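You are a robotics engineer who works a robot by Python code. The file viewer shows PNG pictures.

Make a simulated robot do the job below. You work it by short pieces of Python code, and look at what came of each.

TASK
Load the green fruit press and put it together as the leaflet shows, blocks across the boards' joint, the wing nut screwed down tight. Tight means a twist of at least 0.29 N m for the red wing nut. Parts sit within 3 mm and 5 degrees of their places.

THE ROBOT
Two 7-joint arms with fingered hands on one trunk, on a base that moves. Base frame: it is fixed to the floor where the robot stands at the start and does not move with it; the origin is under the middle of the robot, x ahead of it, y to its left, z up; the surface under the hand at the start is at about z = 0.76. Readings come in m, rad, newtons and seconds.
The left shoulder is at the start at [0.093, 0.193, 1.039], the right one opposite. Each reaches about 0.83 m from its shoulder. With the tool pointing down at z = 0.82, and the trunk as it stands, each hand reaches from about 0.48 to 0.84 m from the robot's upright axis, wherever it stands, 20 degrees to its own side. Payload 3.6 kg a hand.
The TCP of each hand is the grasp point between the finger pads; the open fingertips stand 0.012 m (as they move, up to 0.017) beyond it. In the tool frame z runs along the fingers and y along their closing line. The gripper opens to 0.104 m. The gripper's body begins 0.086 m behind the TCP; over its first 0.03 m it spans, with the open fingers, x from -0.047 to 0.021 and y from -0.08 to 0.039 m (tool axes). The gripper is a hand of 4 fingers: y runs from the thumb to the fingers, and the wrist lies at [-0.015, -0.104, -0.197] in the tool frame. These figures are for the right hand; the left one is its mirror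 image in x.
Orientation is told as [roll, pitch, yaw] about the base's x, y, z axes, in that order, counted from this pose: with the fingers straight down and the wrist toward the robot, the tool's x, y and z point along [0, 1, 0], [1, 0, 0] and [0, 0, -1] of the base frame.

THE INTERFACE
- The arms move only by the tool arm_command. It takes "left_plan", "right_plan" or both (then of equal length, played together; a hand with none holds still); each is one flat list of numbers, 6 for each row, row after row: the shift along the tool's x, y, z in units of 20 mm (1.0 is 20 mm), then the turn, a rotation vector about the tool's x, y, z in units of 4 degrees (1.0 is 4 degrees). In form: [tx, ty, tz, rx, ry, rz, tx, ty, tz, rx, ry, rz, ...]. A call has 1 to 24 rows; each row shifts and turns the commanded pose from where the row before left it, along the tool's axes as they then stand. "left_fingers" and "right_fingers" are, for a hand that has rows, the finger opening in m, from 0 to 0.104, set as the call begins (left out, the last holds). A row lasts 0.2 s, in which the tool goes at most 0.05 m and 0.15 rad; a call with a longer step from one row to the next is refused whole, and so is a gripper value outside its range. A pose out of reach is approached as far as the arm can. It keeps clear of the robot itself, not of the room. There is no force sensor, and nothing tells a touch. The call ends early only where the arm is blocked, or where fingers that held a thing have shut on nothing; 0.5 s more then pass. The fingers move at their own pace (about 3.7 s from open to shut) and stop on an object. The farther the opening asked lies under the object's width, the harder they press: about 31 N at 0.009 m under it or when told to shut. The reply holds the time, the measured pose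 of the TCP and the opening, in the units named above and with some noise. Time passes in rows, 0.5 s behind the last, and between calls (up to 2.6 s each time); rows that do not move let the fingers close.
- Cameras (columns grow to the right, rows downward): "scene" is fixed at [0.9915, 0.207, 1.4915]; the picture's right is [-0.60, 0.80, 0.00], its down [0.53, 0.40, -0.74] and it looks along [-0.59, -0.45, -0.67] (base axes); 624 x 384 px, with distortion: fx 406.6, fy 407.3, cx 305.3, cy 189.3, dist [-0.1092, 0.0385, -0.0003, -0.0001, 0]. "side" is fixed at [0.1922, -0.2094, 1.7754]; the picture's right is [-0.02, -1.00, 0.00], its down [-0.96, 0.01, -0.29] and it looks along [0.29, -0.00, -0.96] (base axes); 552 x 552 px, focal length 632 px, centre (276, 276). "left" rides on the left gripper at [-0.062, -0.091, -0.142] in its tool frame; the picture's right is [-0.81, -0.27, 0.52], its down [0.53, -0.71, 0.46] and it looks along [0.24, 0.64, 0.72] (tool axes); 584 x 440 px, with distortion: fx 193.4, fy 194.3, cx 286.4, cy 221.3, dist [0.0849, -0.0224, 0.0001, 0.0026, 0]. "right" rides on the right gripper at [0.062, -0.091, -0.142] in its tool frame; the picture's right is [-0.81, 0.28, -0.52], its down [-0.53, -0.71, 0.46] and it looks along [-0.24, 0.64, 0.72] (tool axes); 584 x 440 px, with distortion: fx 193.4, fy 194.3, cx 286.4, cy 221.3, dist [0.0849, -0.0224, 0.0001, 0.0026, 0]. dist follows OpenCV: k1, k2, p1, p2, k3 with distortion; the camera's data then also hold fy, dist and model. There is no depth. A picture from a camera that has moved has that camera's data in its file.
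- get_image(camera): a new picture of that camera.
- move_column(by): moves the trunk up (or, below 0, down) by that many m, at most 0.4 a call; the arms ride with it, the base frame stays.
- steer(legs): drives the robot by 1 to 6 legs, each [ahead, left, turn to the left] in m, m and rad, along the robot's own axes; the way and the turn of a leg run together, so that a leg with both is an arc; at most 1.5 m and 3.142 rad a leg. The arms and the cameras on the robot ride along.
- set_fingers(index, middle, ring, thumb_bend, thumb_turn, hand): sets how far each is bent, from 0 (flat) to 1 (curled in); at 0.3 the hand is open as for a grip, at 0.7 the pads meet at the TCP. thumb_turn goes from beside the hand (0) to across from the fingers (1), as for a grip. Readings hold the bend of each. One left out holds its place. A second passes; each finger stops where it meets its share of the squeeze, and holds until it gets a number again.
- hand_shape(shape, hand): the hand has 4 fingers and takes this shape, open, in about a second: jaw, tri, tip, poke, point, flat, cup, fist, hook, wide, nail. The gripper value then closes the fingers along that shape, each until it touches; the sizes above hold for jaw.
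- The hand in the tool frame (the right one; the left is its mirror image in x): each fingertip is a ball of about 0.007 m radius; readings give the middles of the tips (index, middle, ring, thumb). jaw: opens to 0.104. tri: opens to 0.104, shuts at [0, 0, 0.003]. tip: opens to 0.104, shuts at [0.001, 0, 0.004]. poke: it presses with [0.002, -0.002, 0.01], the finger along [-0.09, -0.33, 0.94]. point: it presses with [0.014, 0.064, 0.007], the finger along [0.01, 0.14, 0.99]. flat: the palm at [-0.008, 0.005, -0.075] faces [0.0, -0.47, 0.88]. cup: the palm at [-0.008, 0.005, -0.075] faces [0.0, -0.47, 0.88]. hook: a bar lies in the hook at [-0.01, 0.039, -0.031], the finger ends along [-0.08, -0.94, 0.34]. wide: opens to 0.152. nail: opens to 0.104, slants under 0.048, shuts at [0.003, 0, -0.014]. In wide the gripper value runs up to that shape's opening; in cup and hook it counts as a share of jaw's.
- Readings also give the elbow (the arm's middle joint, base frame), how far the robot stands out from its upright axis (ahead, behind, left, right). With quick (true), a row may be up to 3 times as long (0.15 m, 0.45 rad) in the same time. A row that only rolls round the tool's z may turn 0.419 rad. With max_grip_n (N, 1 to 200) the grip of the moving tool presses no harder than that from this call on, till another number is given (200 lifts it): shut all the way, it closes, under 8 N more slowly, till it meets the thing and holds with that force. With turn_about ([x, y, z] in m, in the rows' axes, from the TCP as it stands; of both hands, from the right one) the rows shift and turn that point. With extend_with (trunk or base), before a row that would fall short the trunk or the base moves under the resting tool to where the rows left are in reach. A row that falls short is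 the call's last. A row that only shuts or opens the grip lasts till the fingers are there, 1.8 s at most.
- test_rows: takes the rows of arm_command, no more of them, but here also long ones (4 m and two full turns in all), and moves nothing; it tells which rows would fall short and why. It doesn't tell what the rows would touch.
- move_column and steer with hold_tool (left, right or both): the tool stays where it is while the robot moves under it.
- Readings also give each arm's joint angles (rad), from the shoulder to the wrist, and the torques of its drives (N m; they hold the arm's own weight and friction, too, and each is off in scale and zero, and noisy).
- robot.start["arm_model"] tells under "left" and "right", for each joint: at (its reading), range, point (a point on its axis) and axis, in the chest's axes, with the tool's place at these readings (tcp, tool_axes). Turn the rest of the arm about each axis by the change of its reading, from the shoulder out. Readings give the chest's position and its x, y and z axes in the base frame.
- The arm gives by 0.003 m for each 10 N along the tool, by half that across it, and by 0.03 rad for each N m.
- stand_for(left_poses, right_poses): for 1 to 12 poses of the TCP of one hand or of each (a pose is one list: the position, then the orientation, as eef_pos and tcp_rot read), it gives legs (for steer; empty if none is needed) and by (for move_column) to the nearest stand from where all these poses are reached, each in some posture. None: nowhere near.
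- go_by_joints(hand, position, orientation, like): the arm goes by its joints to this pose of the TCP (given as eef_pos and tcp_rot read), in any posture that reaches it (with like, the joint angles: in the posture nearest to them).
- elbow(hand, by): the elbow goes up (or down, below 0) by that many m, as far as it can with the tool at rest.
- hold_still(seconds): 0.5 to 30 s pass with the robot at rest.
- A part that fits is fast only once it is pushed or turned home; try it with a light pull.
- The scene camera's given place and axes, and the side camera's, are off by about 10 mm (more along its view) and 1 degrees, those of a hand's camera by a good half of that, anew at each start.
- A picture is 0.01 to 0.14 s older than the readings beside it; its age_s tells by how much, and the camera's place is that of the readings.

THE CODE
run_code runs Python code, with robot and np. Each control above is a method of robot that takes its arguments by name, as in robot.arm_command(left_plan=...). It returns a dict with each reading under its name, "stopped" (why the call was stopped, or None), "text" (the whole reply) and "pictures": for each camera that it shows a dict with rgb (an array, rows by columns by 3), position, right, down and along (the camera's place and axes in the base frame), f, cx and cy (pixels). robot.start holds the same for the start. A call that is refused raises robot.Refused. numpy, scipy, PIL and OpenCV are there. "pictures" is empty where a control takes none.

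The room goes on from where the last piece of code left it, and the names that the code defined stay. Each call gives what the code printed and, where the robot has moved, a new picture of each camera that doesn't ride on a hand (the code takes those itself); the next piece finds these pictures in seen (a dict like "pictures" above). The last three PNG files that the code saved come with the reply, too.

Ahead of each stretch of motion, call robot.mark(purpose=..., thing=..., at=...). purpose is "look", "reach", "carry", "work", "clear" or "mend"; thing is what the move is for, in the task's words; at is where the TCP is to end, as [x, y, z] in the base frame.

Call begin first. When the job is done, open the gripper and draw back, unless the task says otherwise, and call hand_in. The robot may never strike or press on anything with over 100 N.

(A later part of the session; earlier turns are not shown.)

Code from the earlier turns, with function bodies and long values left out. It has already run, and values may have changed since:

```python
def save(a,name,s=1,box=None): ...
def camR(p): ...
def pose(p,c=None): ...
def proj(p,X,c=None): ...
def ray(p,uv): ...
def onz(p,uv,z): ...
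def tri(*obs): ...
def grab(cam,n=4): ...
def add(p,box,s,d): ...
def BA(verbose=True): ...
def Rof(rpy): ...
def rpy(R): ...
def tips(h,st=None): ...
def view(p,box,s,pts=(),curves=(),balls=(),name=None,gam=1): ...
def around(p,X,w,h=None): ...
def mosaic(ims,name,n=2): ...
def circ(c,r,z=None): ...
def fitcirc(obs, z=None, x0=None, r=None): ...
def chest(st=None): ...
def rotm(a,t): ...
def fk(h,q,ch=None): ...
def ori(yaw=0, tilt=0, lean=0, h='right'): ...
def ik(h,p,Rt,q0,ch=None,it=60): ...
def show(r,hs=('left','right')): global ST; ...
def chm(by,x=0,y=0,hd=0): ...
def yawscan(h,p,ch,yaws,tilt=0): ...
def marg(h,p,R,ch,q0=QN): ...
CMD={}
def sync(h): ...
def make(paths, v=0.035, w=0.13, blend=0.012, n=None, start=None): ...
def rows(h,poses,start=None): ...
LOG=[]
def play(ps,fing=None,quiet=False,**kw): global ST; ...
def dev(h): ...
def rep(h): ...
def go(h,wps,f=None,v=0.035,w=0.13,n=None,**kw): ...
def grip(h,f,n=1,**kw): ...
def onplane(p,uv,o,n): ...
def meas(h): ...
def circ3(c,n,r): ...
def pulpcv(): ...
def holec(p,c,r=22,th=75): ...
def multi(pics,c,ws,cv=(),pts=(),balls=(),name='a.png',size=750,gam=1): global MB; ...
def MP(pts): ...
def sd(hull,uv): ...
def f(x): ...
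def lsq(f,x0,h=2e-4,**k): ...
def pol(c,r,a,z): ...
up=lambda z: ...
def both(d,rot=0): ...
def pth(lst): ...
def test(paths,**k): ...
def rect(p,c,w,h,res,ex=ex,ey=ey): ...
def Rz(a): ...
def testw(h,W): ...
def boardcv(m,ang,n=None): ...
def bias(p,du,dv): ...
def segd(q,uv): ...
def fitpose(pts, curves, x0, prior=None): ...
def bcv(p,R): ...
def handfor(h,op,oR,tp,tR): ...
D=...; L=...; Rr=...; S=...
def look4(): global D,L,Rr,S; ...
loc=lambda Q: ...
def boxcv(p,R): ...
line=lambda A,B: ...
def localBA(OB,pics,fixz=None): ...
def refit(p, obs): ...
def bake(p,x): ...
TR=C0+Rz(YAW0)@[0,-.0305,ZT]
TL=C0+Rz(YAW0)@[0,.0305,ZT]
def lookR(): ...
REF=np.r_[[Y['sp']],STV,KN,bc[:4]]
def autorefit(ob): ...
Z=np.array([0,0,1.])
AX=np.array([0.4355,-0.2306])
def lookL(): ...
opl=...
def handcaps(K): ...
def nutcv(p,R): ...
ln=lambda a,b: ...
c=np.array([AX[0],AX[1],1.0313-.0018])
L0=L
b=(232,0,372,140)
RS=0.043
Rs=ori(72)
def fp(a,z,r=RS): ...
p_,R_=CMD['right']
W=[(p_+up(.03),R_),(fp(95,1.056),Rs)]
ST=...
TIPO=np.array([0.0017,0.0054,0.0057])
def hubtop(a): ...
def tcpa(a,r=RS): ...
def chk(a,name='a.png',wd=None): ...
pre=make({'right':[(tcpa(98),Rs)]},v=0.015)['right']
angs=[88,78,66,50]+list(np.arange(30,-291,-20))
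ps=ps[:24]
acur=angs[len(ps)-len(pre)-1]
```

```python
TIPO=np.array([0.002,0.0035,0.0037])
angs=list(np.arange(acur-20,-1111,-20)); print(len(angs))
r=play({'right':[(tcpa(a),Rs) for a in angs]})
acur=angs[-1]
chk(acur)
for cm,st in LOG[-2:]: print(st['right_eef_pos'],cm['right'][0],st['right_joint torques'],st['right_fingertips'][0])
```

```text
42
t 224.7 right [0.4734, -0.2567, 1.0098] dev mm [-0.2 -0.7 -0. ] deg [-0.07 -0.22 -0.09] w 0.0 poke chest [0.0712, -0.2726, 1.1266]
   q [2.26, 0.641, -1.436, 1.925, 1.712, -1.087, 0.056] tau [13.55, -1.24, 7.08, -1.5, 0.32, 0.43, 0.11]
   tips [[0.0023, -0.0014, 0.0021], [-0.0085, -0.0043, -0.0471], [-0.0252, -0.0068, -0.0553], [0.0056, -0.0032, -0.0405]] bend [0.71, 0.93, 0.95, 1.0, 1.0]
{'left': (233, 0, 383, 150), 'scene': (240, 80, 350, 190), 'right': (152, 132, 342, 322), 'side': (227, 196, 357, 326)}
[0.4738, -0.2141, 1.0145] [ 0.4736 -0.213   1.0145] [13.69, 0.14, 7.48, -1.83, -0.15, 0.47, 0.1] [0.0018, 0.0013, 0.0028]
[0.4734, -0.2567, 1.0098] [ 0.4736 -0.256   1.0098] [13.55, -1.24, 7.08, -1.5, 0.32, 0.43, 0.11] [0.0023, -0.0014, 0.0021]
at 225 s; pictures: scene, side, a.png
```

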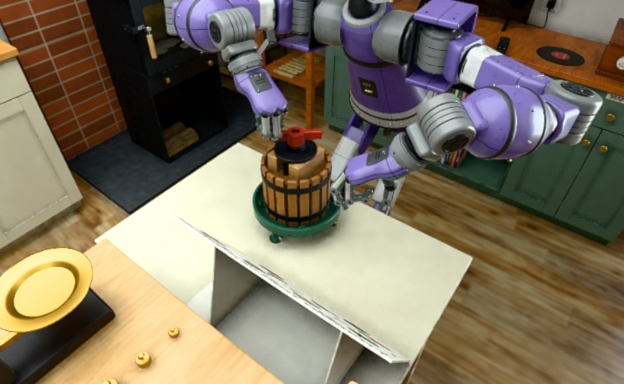

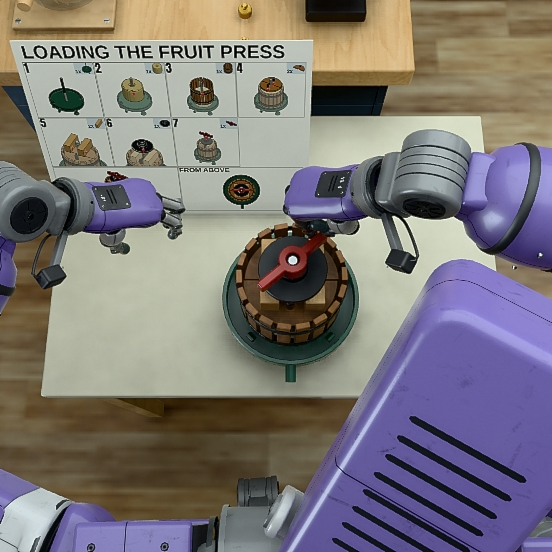

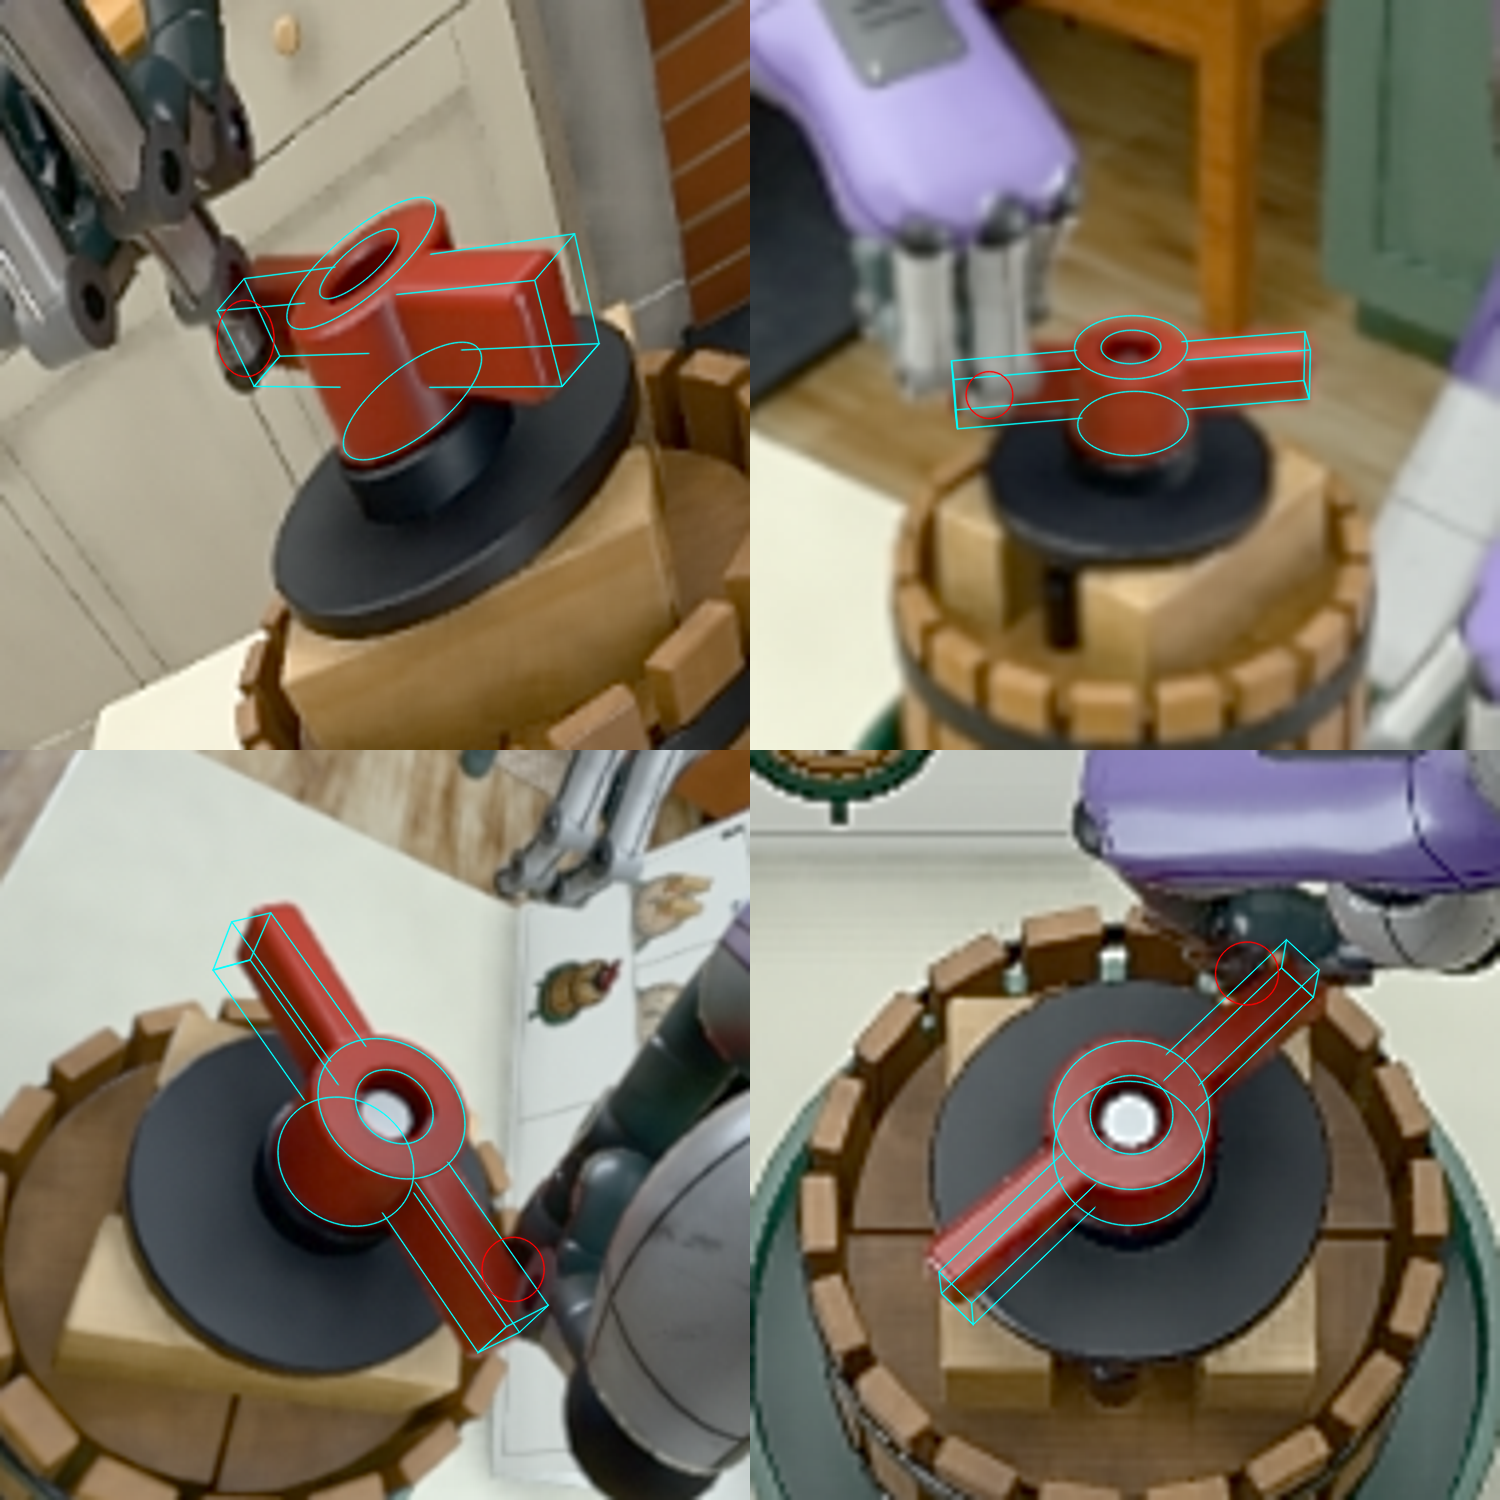

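```python
def avg(cam,n=6):
    ps=[grab(cam) for _ in range(n)]; p=ps[0]; p['rgb']=np.mean([q['rgb'] for q in ps],0); return p
cc=np.array([AX[0],AX[1],.988])
cvs=[circ3(np.array([AX[0],AX[1],hubtop(acur)-.028]),Z,.0175),circ3(opl,Z,.0195)]
b1=around(L,cc,60); b2=around(Rr,cc,70)
mosaic([view(L,b1,12.5,gam=.5),view(L,b1,12.5,gam=.5,curves=cvs),view(Rr,b2,750/70,gam=.45),view(Rr,b2,750/70,gam=.45,curves=cvs)],'a.png')
```

```text
at 225 s; pictures: a.png
```

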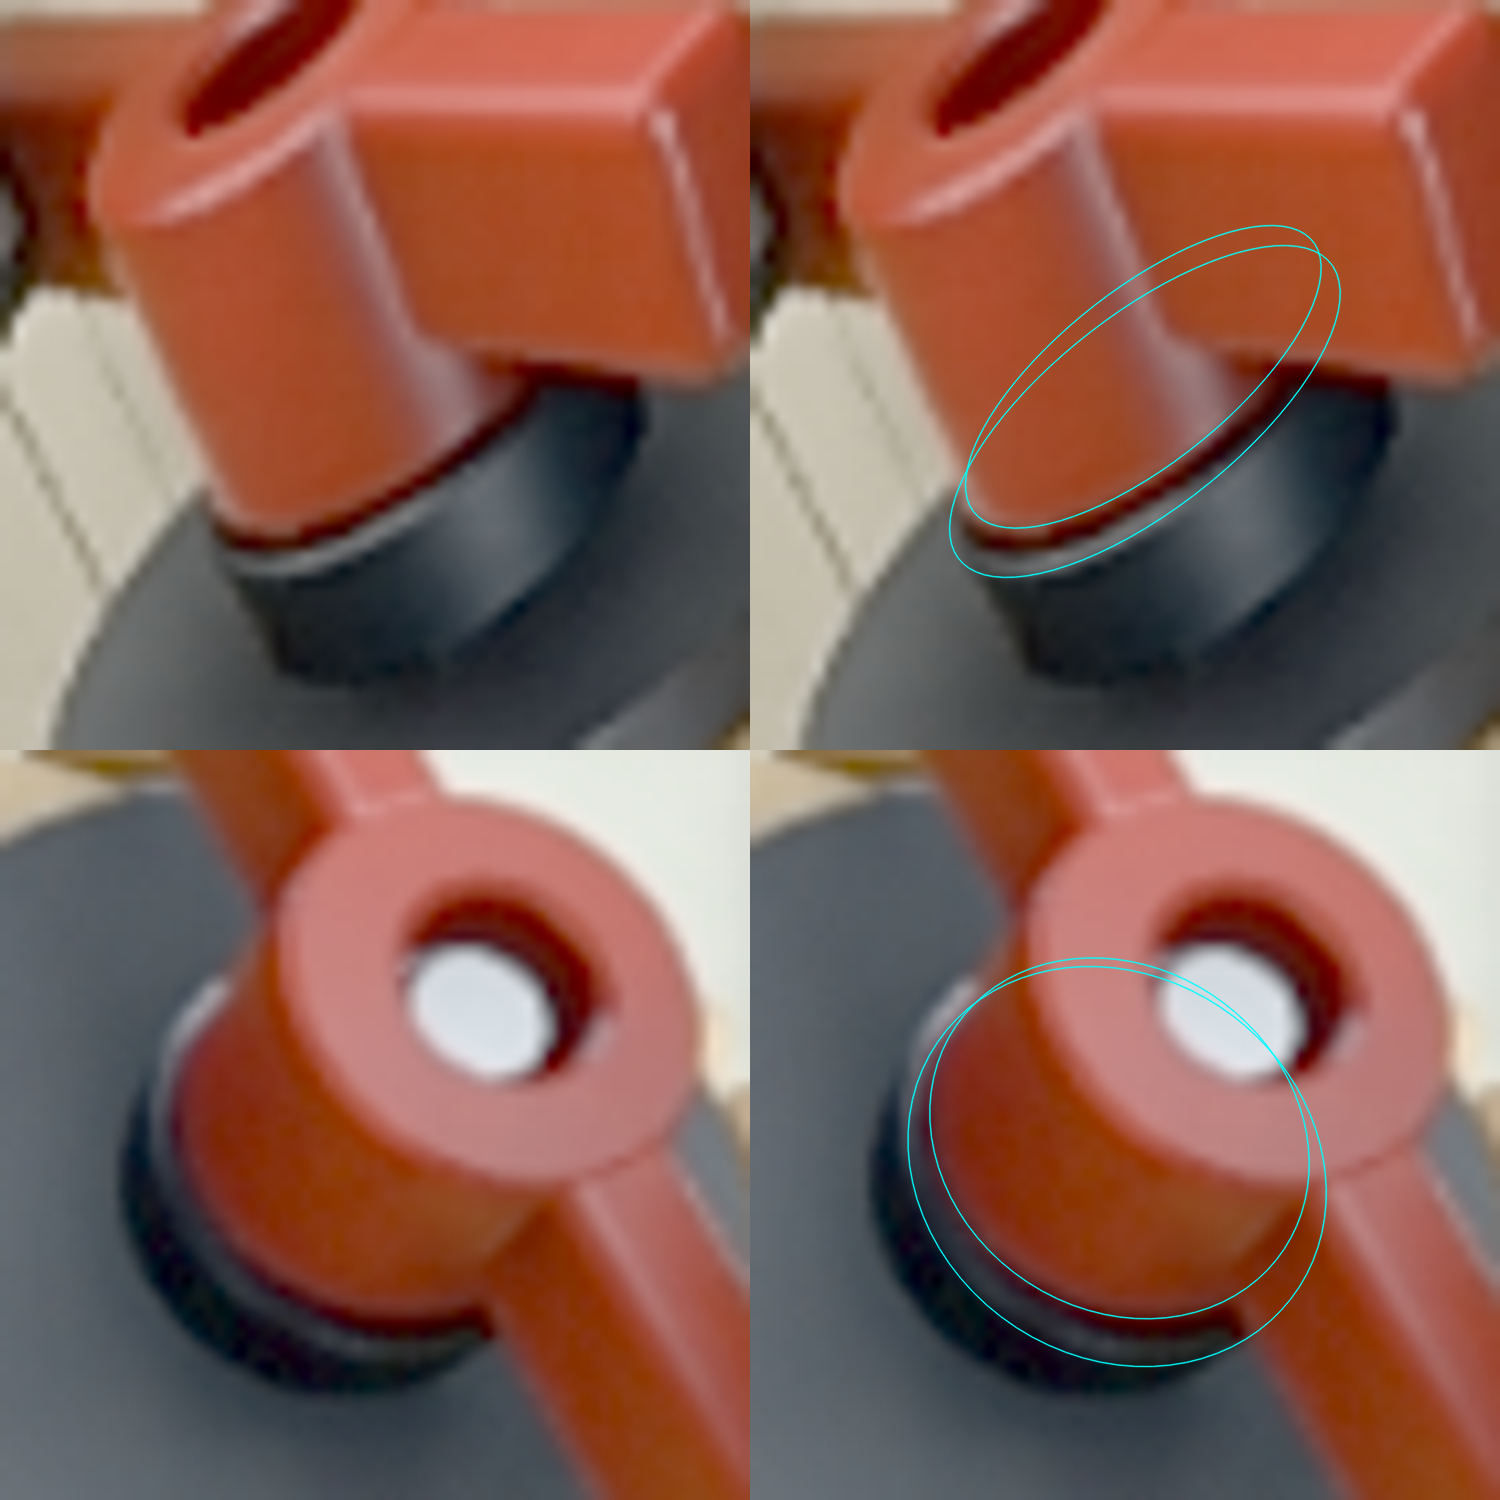

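```python
TAU0=np.mean([st['right_joint torques'] for _,st in LOG[-3:]],0)
SG=np.array([1.2,1.0,.8,.7,.28,.22,.08])
def force(st=None,tau0=None):
    st=st or ST; x,R,P,A=fk('right',np.array(st['right_joint angles']),chest(st))
    tp=x+R@np.array(st['right_fingertips'][0]); J=np.cross(A,tp-P)
    return np.linalg.lstsq(J/SG[:,None],(np.array(st['right_joint torques'])-(TAU0 if tau0 is None else tau0))/SG,rcond=None)[0]
from scipy.ndimage import map_coordinates
def wingang(pics,a0,zt,span=40):
    xs=np.r_[np.linspace(.024,.052,12),-np.linspace(.024,.052,12)]
    Q=np.array([[x,y,z] for x in xs for y in (-.0052,-.003,0,.003,.0052) for z in (-.003,-.012,-.021)])
    As=np.arange(a0-span,a0+span,.5); out=[]
    for p in pics:
        a=p['rgb'].astype(float); m=np.clip(((a[...,0]-1.55*a[...,1]+.35*a[...,2])/(a[...,0]+12)-.12)*6,0,1)
        sc=[]
        for A in As:
            uv=proj(p,np.array([AX[0],AX[1],zt])+Q@Rz(A).T); sc.append(map_coordinates(m,[uv[:,1]-.5,uv[:,0]-.5],order=1).mean())
        sc=np.array(sc); w=np.clip(sc-(sc.max()-.15*(sc.max()-sc.min())),0,None); out.append(float((As*w).sum()/w.sum()))
    return np.round(out,1)
def status(a):
    lookL(); bias(Rr,-2.5,0.5)
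    F=force(); t=np.array([np.sin(np.radians(a-16)),-np.cos(np.radians(a-16)),0]); wa=wingang([Rr,D,S,L],a-10,hubtop(a))
    print(a,'wing',wa,'lag',np.round(np.median(wa)-(a-16),1),'F',F.round(1),'Ft',(F@t).round(1),'dev',dev('right')[0].round(1),'tip',ST['right_fingertips'][0],'tau',ST['right_joint torques'])
    return F@t,np.median(wa)-(a-16),np.median(wa)
status(acur)
```

```text
-1110 wing [-1131.2 -1130.7 -1123.7 -1133.8] lag -5.0 F [-1.4 -0.3  0. ] Ft 1.2 dev [-0.2 -0.7 -0. ] tip [0.0023, -0.0014, 0.0021] tau [13.55, -1.24, 7.08, -1.5, 0.32, 0.43, 0.11]
at 225 s; pictures: none, as the robot has not moved
```

```python
TIPO=np.array([0.002,0.001,0.003])
def turn(da,step):
    global acur
    n=int(np.ceil(da/step-1e-6)); A=acur-np.arange(1,n+1)*da/n
    r=play({'right':[(tcpa(a),Rs) for a in A]},quiet=True); acur=float(A[-1]); return r
for da,step in [(110,18.4),(36,12),(30,10)]+[(16,8)]*14:
    r=turn(da,step); Ft,lag,wa=status(acur)
    if r['stopped'] or Ft>4.0 or lag>6: break
chk(acur,wd=wa)
```

```text
-1220.0 wing [-1235.6 -1237.3 -1235.3 -1236.6] lag -0.1 F [-4.1  6.  -5.3] Ft 7.2 dev [ 1.6 -3.2  1.2] tip [0.003, 0.0018, 0.0025] tau [10.5, -3.19, 6.1, 0.2, 0.96, 1.19, 0.35]
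{'left': (233, 0, 383, 150), 'scene': (240, 80, 350, 190), 'right': (211, 144, 401, 334), 'side': (227, 196, 357, 326)}
at 226 s; pictures: scene, side, a.png
```

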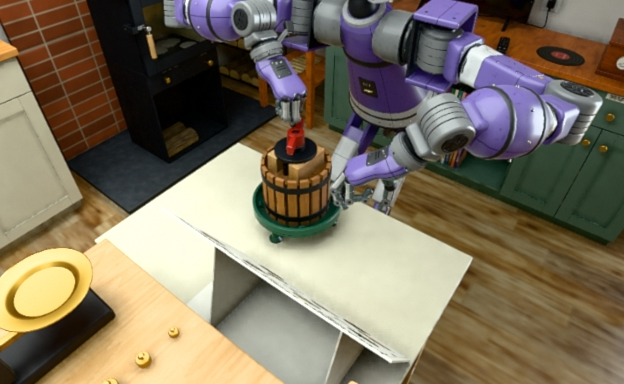

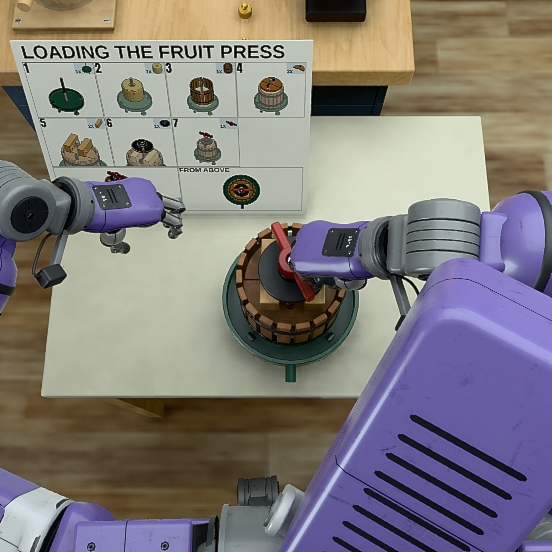

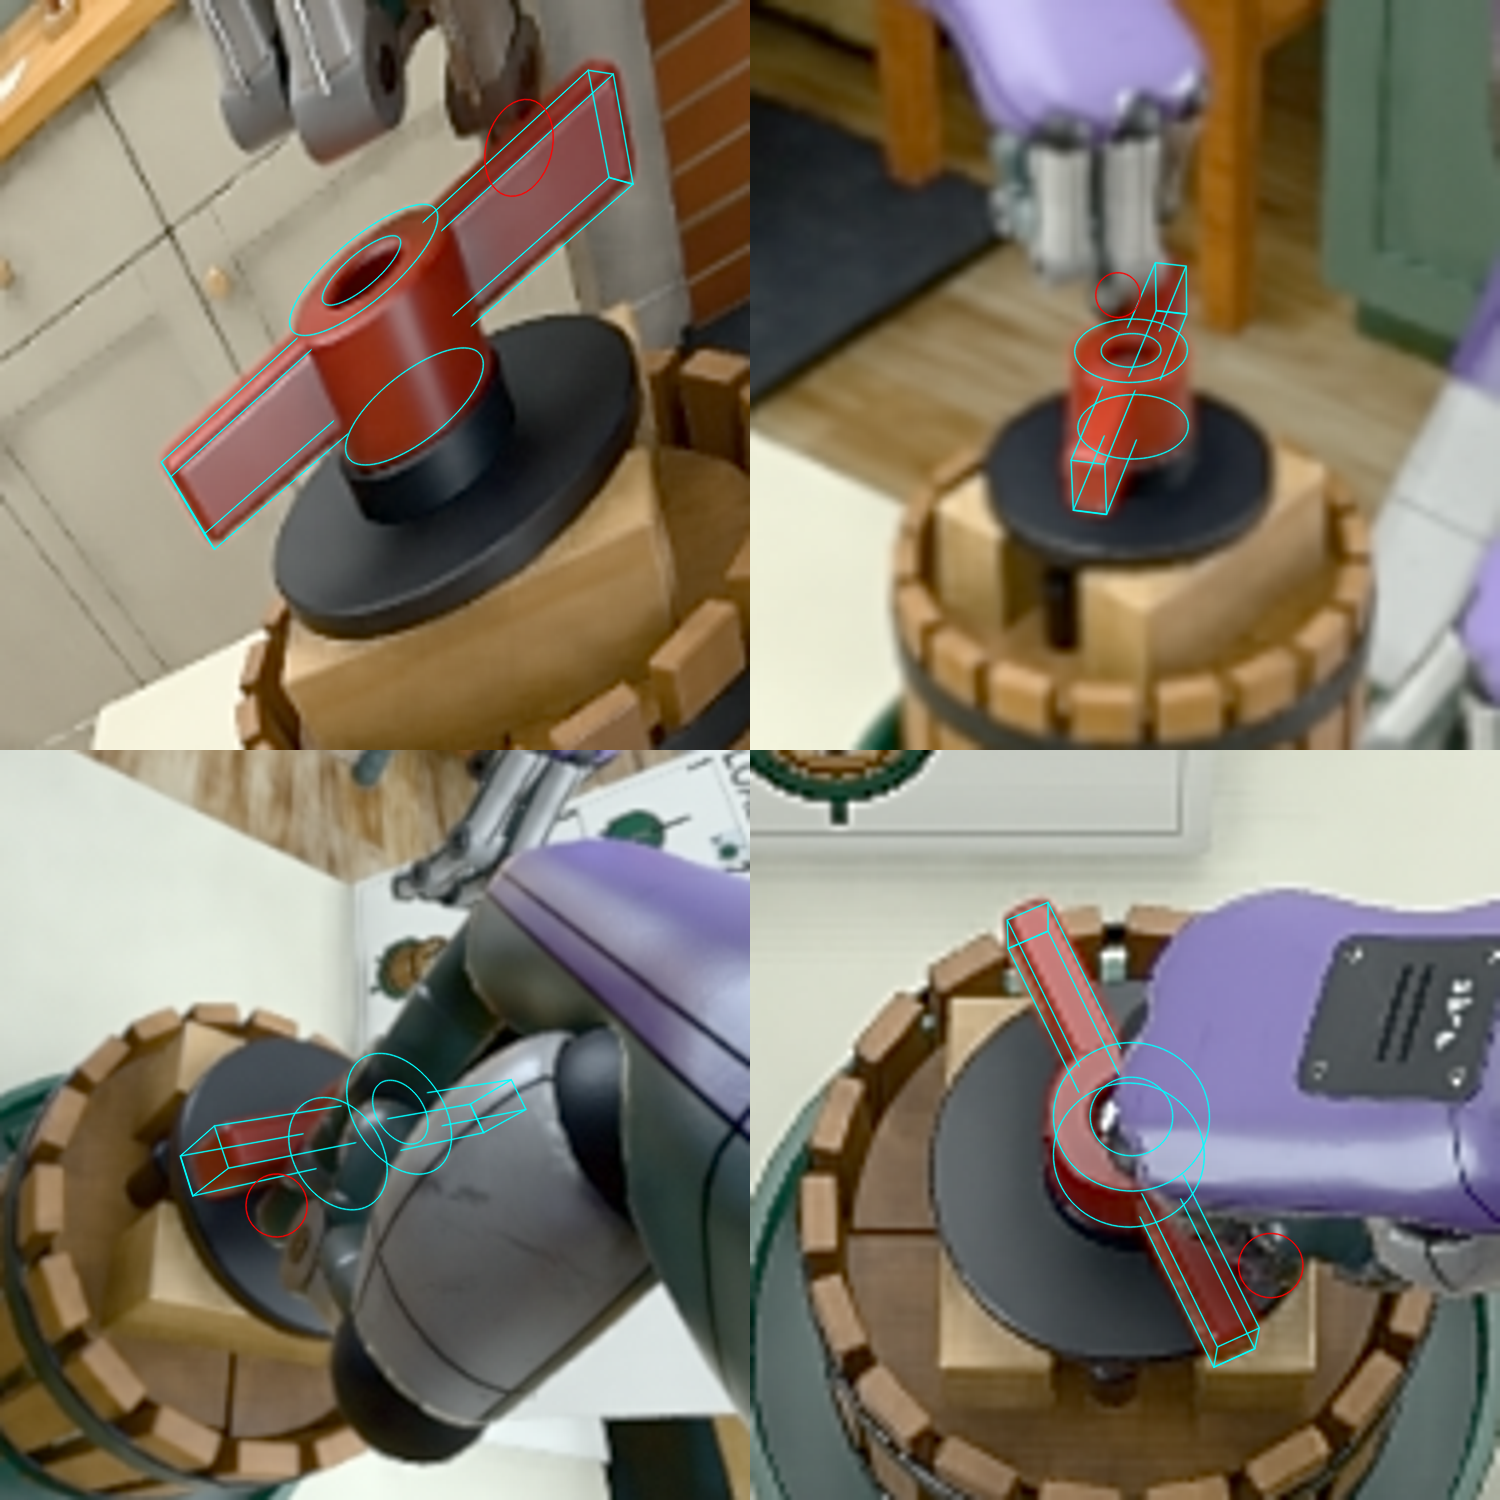

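```python
Dprev,Lprev=D,L
r=turn(6,3); Ft,lag,wa=status(acur)
chk(acur,wd=wa)
```

```text
-1226.0 wing [-1240.3 -1239.9 -1238.3 -1240. ] lag 2.0 F [-3.6  7.5 -4.1] Ft 8.2 dev [ 1.  -3.6  0.3] tip [0.0035, -0.0017, 0.0016] tau [11.38, -3.85, 6.66, -0.2, 0.91, 1.64, 0.36]
{'left': (233, 0, 383, 150), 'scene': (240, 80, 350, 190), 'right': (216, 147, 406, 337), 'side': (227, 196, 357, 326)}
at 227 s; pictures: scene, side, a.png
```

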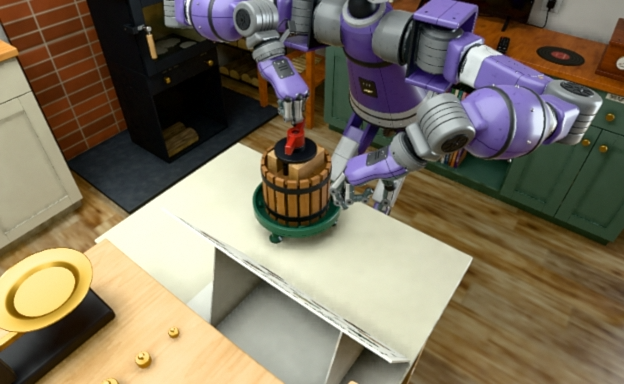

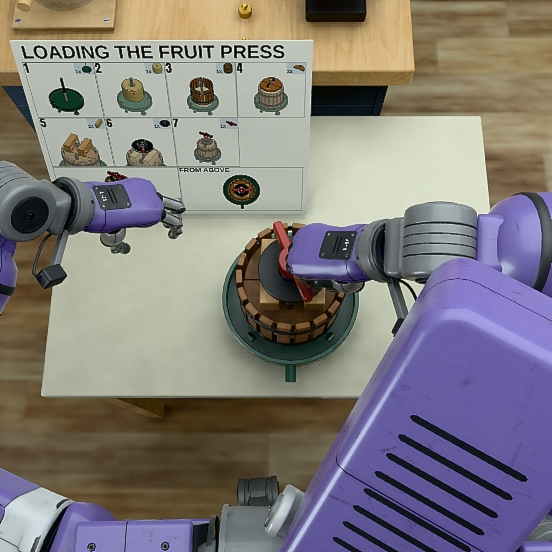

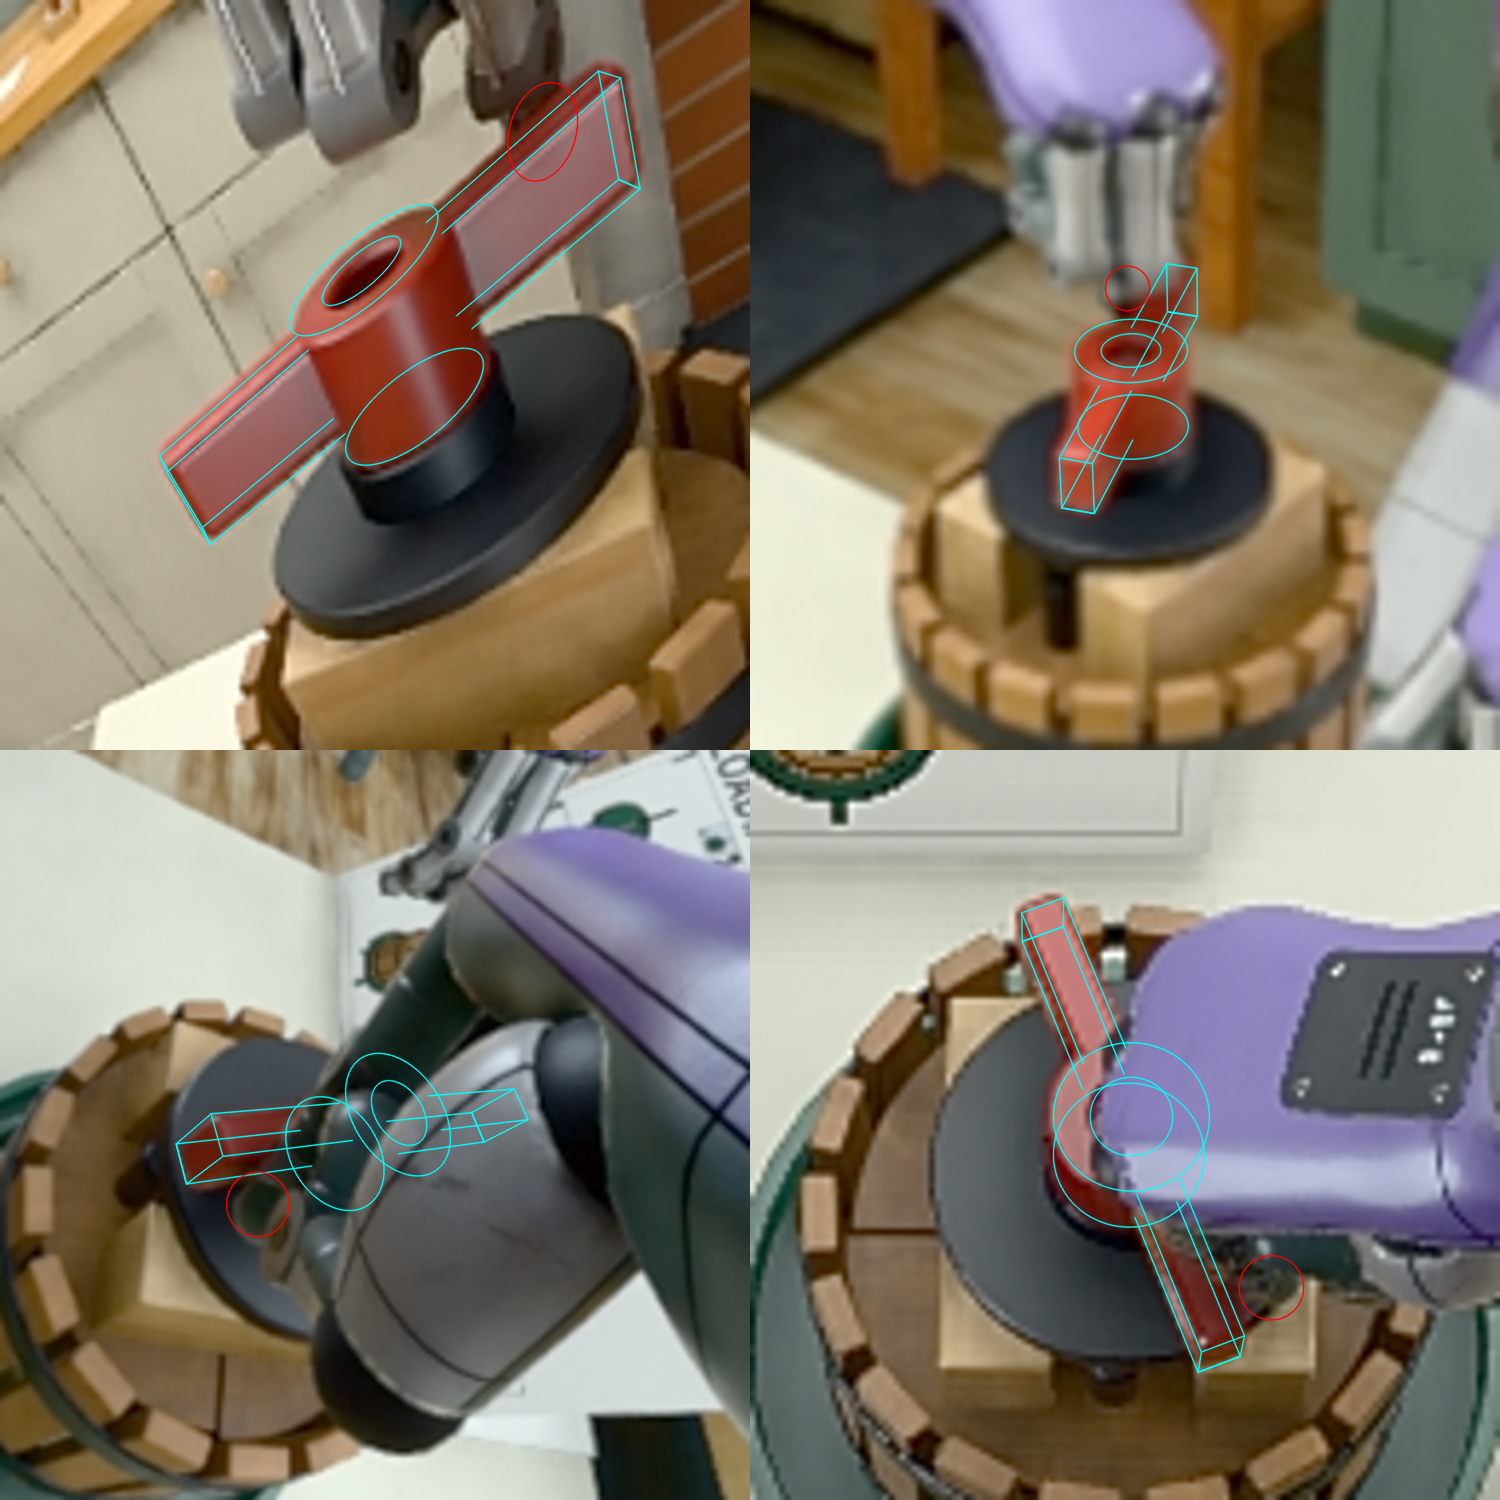

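```python
for i in range(3):
    w0=wa; r=turn(7,3.5); Ft,lag,wa=status(acur)
    if r['stopped'] or Ft>11.5 or ST['right_fingertips'][0][1]<-0.006 or w0-wa<2: break
chk(acur,wd=wa)
```

```text
-1233.0 wing [-1245.9 -1243.5 -1243.3 -1243.1] lag 5.6 F [-5.3 11.3 -6.3] Ft 12.2 dev [ 3.2 -4.7  1.1] tip [0.0033, -0.003, 0.0019] tau [9.94, -5.6, 6.55, 0.32, 1.45, 2.21, 0.47]
{'left': (233, 0, 383, 150), 'scene': (240, 80, 350, 190), 'right': (215, 151, 405, 341), 'side': (227, 196, 357, 326)}
at 228 s; pictures: scene, side, a.png
```

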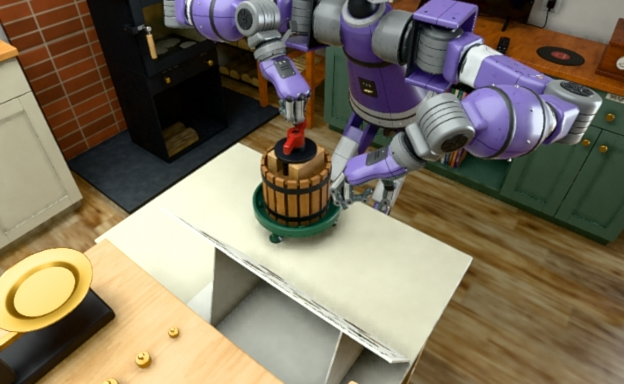

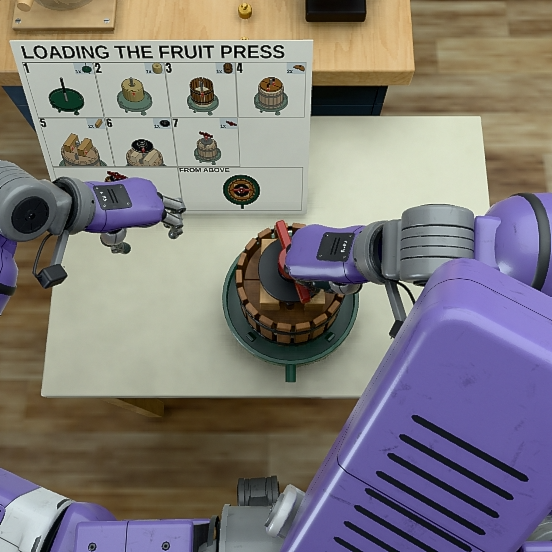

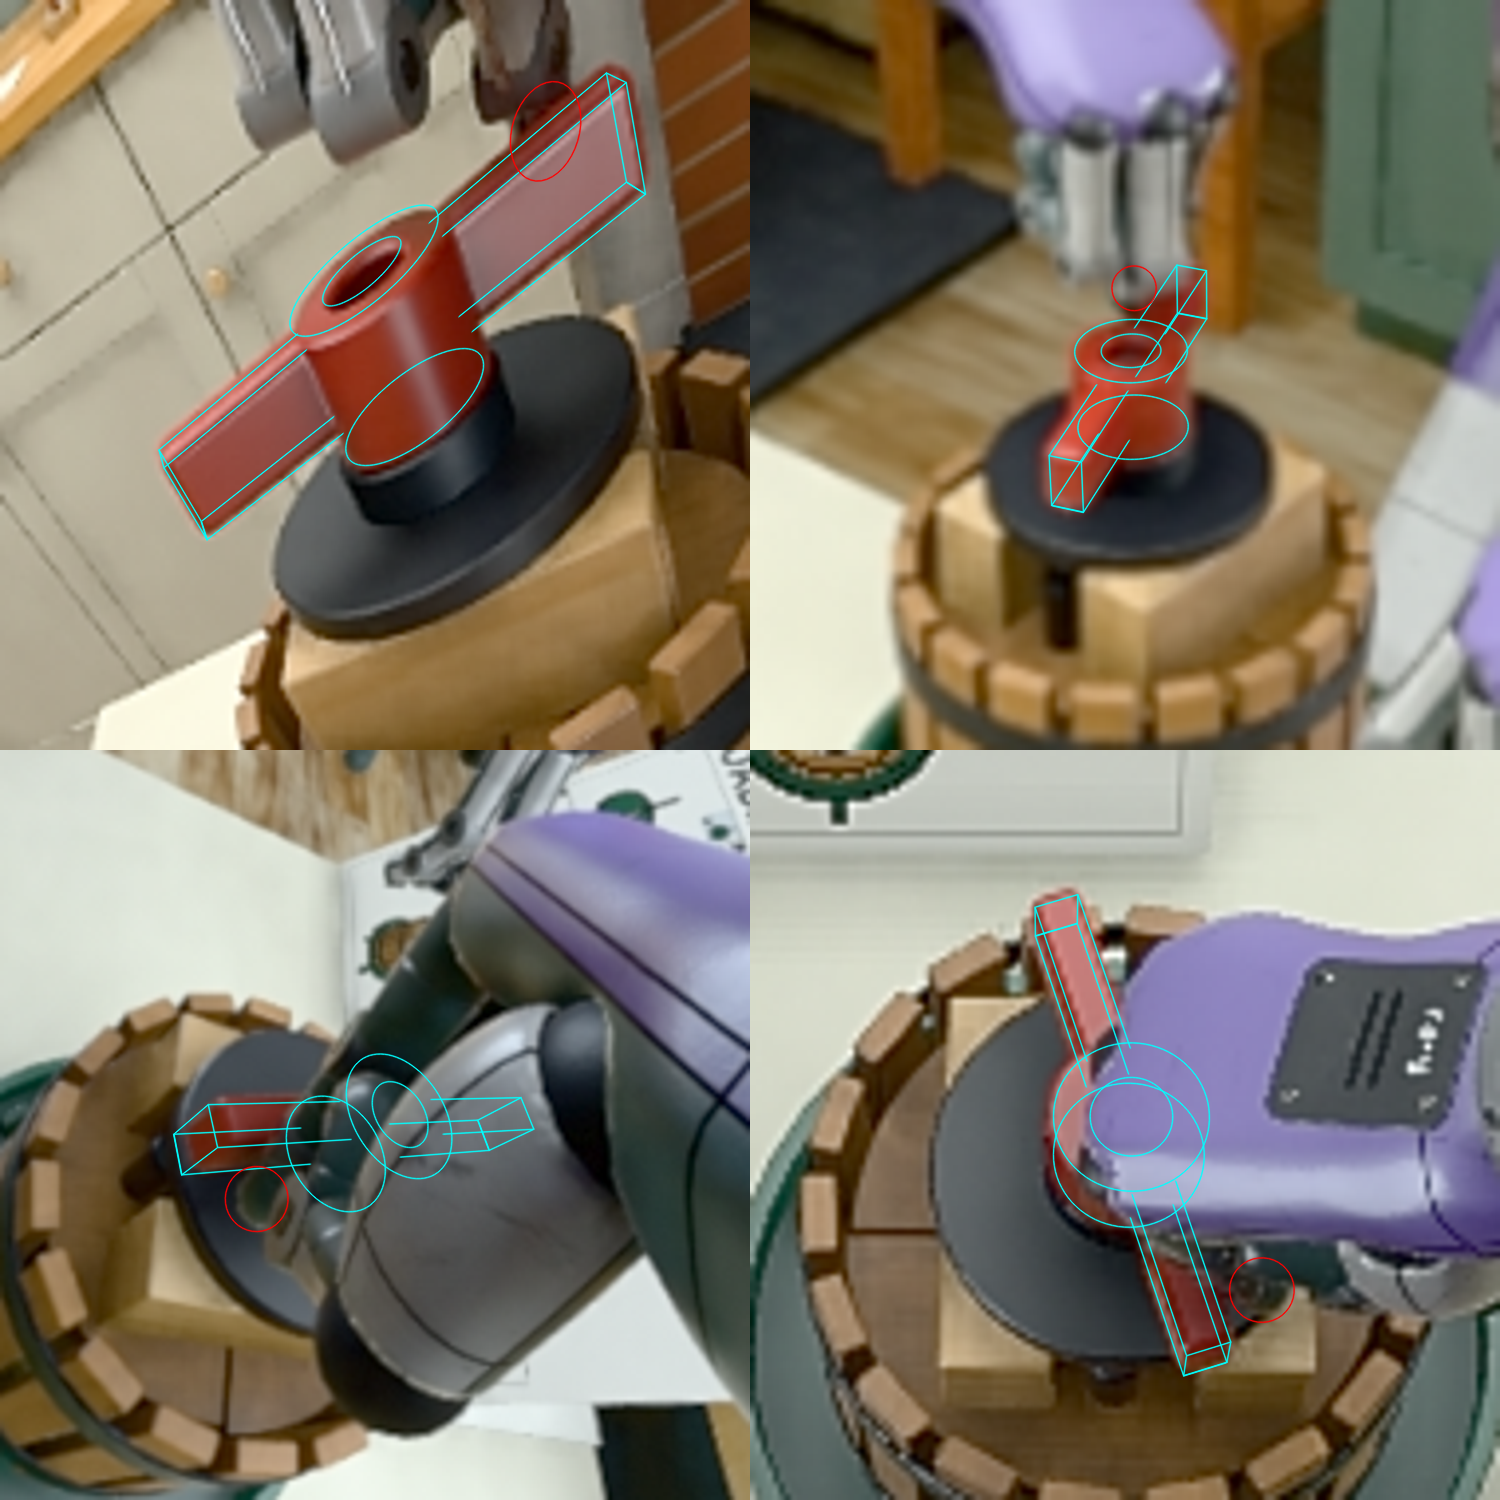

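```python
r=turn(4,2); Ft,lag,wa=status(acur)
tp=tips('right')[0]; F=force(); rel=tp-np.array([AX[0],AX[1],tp[2]])
print('radius',np.linalg.norm(rel).round(4),'twist',np.cross(rel,F)[2].round(3))
STt=dict(ST)
chk(acur,wd=wa)
```

```text
-1237.0 wing [-1248.  -1246.2 -1245.8 -1245.5] lag 7.0 F [-5.1 14.7 -5.2] Ft 15.2 dev [ 2.9 -5.6  0.7] tip [0.0034, -0.002, 0.0016] tau [10.1, -5.96, 7.46, 0.72, 1.33, 3.06, 0.52]
radius 0.0462 twist -0.7
{'left': (233, 0, 383, 150), 'scene': (240, 80, 350, 190), 'right': (218, 152, 408, 342), 'side': (227, 196, 357, 326)}
at 229 s; pictures: scene, side, a.png
```

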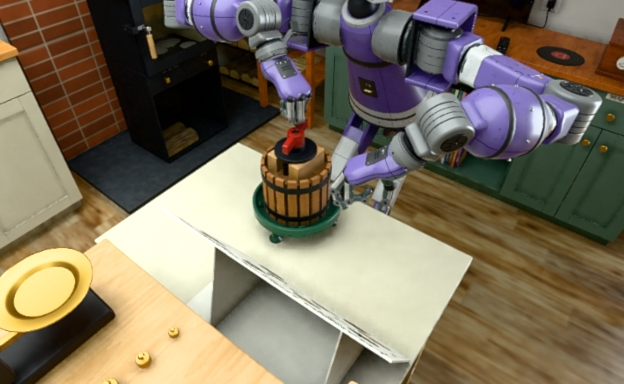

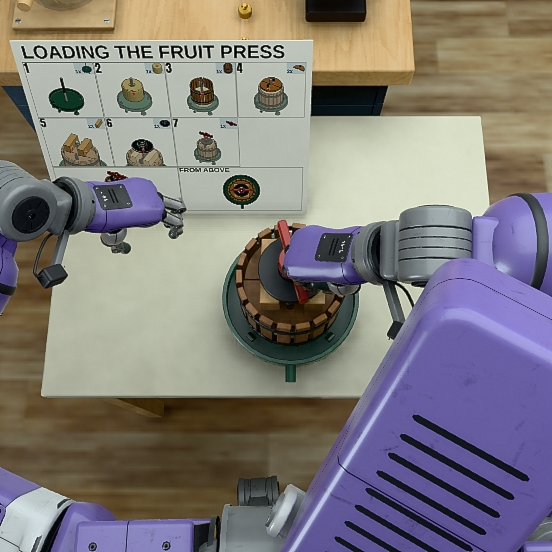

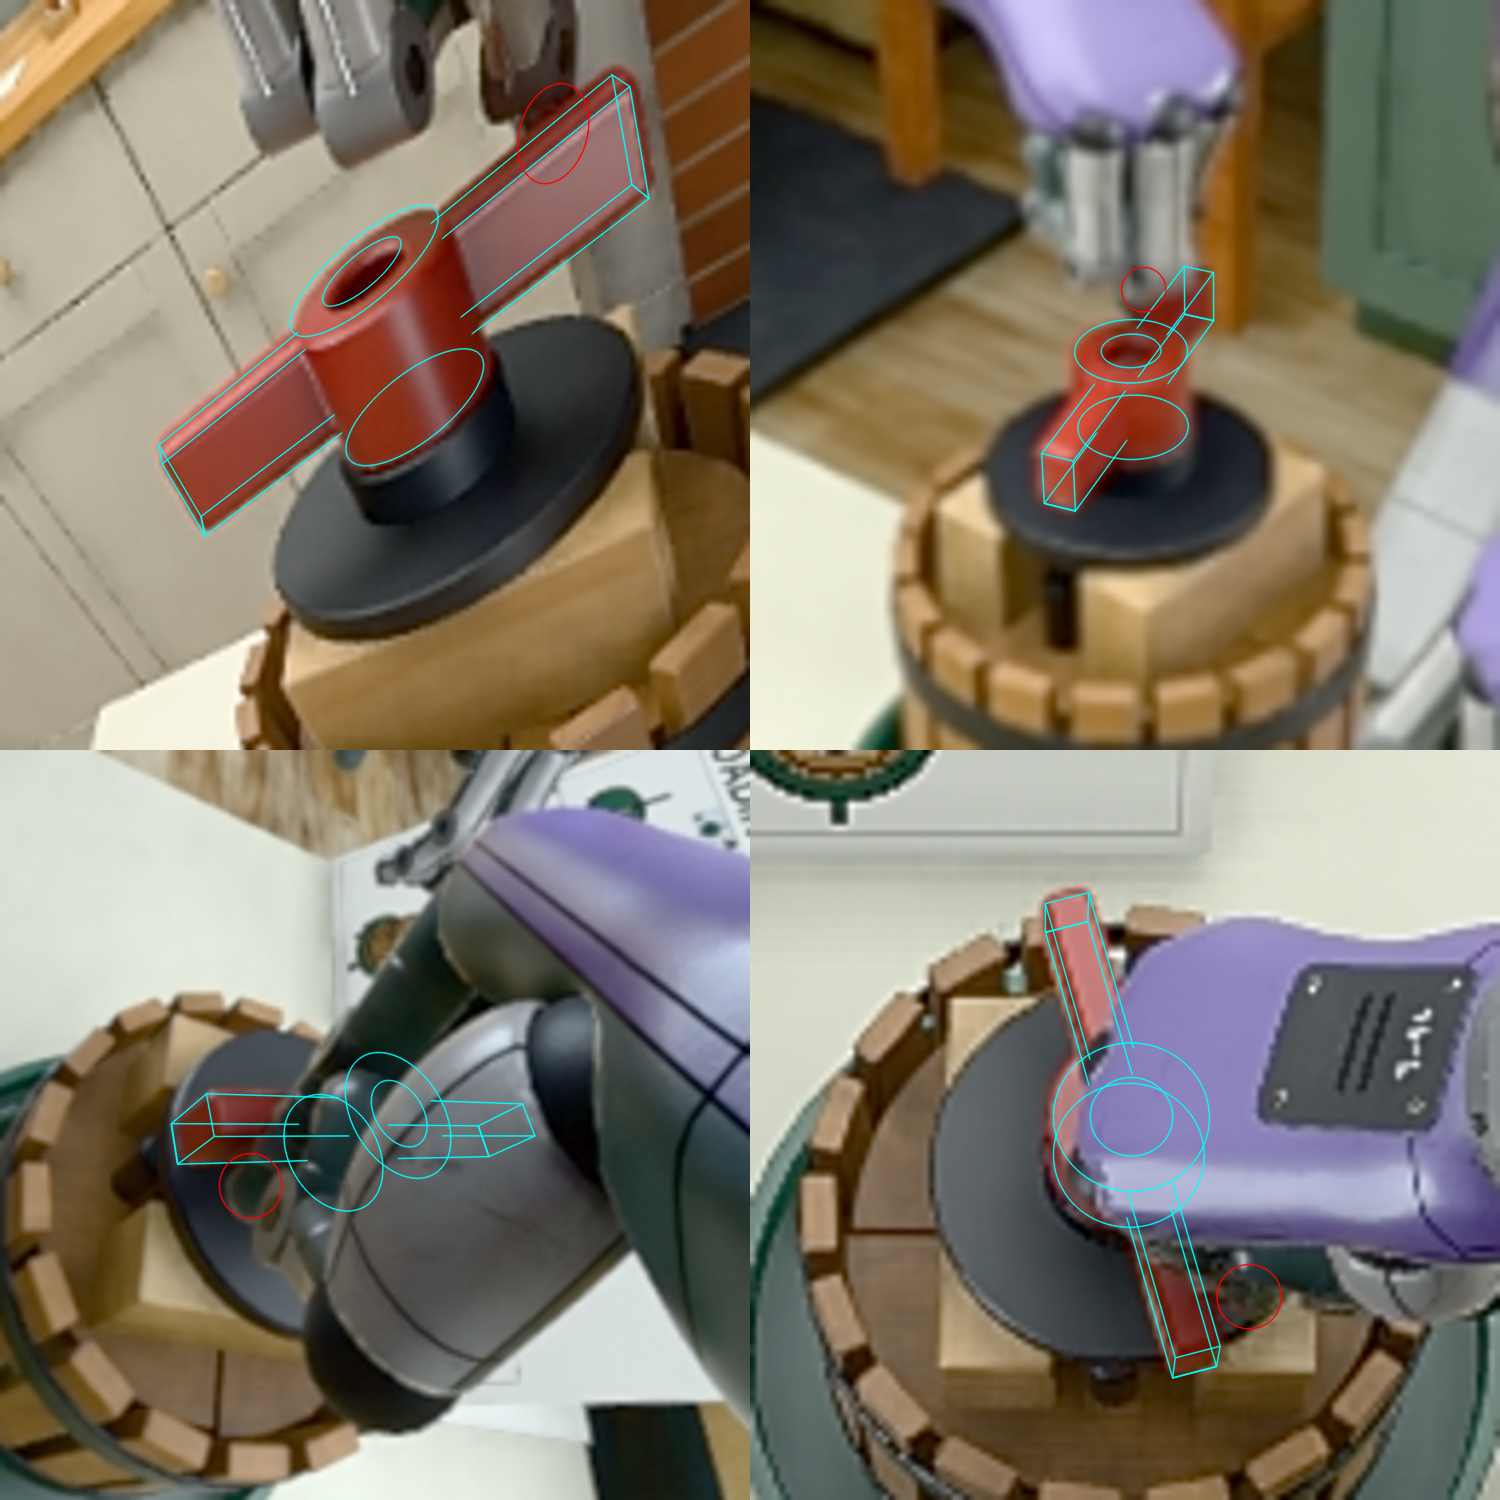

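```python
pe=np.array([0.47,-0.43,1.04])
robot.mark(purpose='clear',thing='red wing nut',at=[float(x) for x in pe])
pbk=tcpa(acur+24)
W=[(pbk,Rs),(pbk+np.array([.005,-.025,.035]),Rs),(pe,Rs)]
if testw('right',W):
    go('right',W,v=[0.01,0.02,0.035])
    ST=robot.hand_shape(shape='jaw',hand='right'); rep('right')
lookL(); bias(Rr,-2.5,0.5)
print('wing',wingang([Rr,D,S,L],wa,hubtop(acur)),'was',wa,'free force',force().round(1))
multi([L,S,Rr,D],np.array([AX[0],AX[1],.96]),[170,130,170,130],gam=0.7,pts=[REF])
print(TR,TL)
```

```text
every row is in reach
t 231.5 right [0.4704, -0.4317, 1.0412] dev mm [ 0.4 -1.7  1.2] deg [-0.05  0.02  0.08] w 0.0 poke chest [0.0723, -0.2703, 1.127]
   q [2.234, 1.087, -1.306, 1.932, 1.984, -1.285, -0.374] tau [11.64, -1.52, 6.91, -1.69, 0.43, 0.53, 0.11]
   tips [[0.0025, -0.0003, 0.003], [-0.0085, -0.0043, -0.0471], [-0.0252, -0.0068, -0.0553], [0.0056, -0.0032, -0.0405]] bend [0.71, 0.93, 0.95, 1.0, 1.0]
t 232.4 right [0.4704, -0.4315, 1.0413] dev mm [ 0.4 -1.5  1.3] deg [-0.07 -0.04  0.08] w 0.0964 jaw chest [0.0723, -0.2703, 1.127]
   q [2.234, 1.087, -1.306, 1.932, 1.984, -1.286, -0.372] tau [10.81, -1.75, 7.14, -1.93, 0.36, 0.73, 0.16]
   tips [[0.0058, 0.0555, 0.0038], [-0.0107, 0.0529, 0.0055], [-0.0273, 0.051, 0.0017], [0.0003, -0.0572, 0.0024]] bend [0.32, 0.34, 0.37, 0.32, 0.97]
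wing [-1242.8 -1245.4 -1243.8 -1243.8] was -1246.0 free force [-0.1  2.9 -1.7]
{'left': (238, 17, 408, 187), 'scene': (231, 87, 361, 217), 'right': (159, 73, 329, 243), 'side': (227, 207, 357, 337)}
[ 0.4354 -0.261   0.9633] [ 0.4366 -0.2     0.9633]
at 232 s; pictures: scene, side, a.png
```

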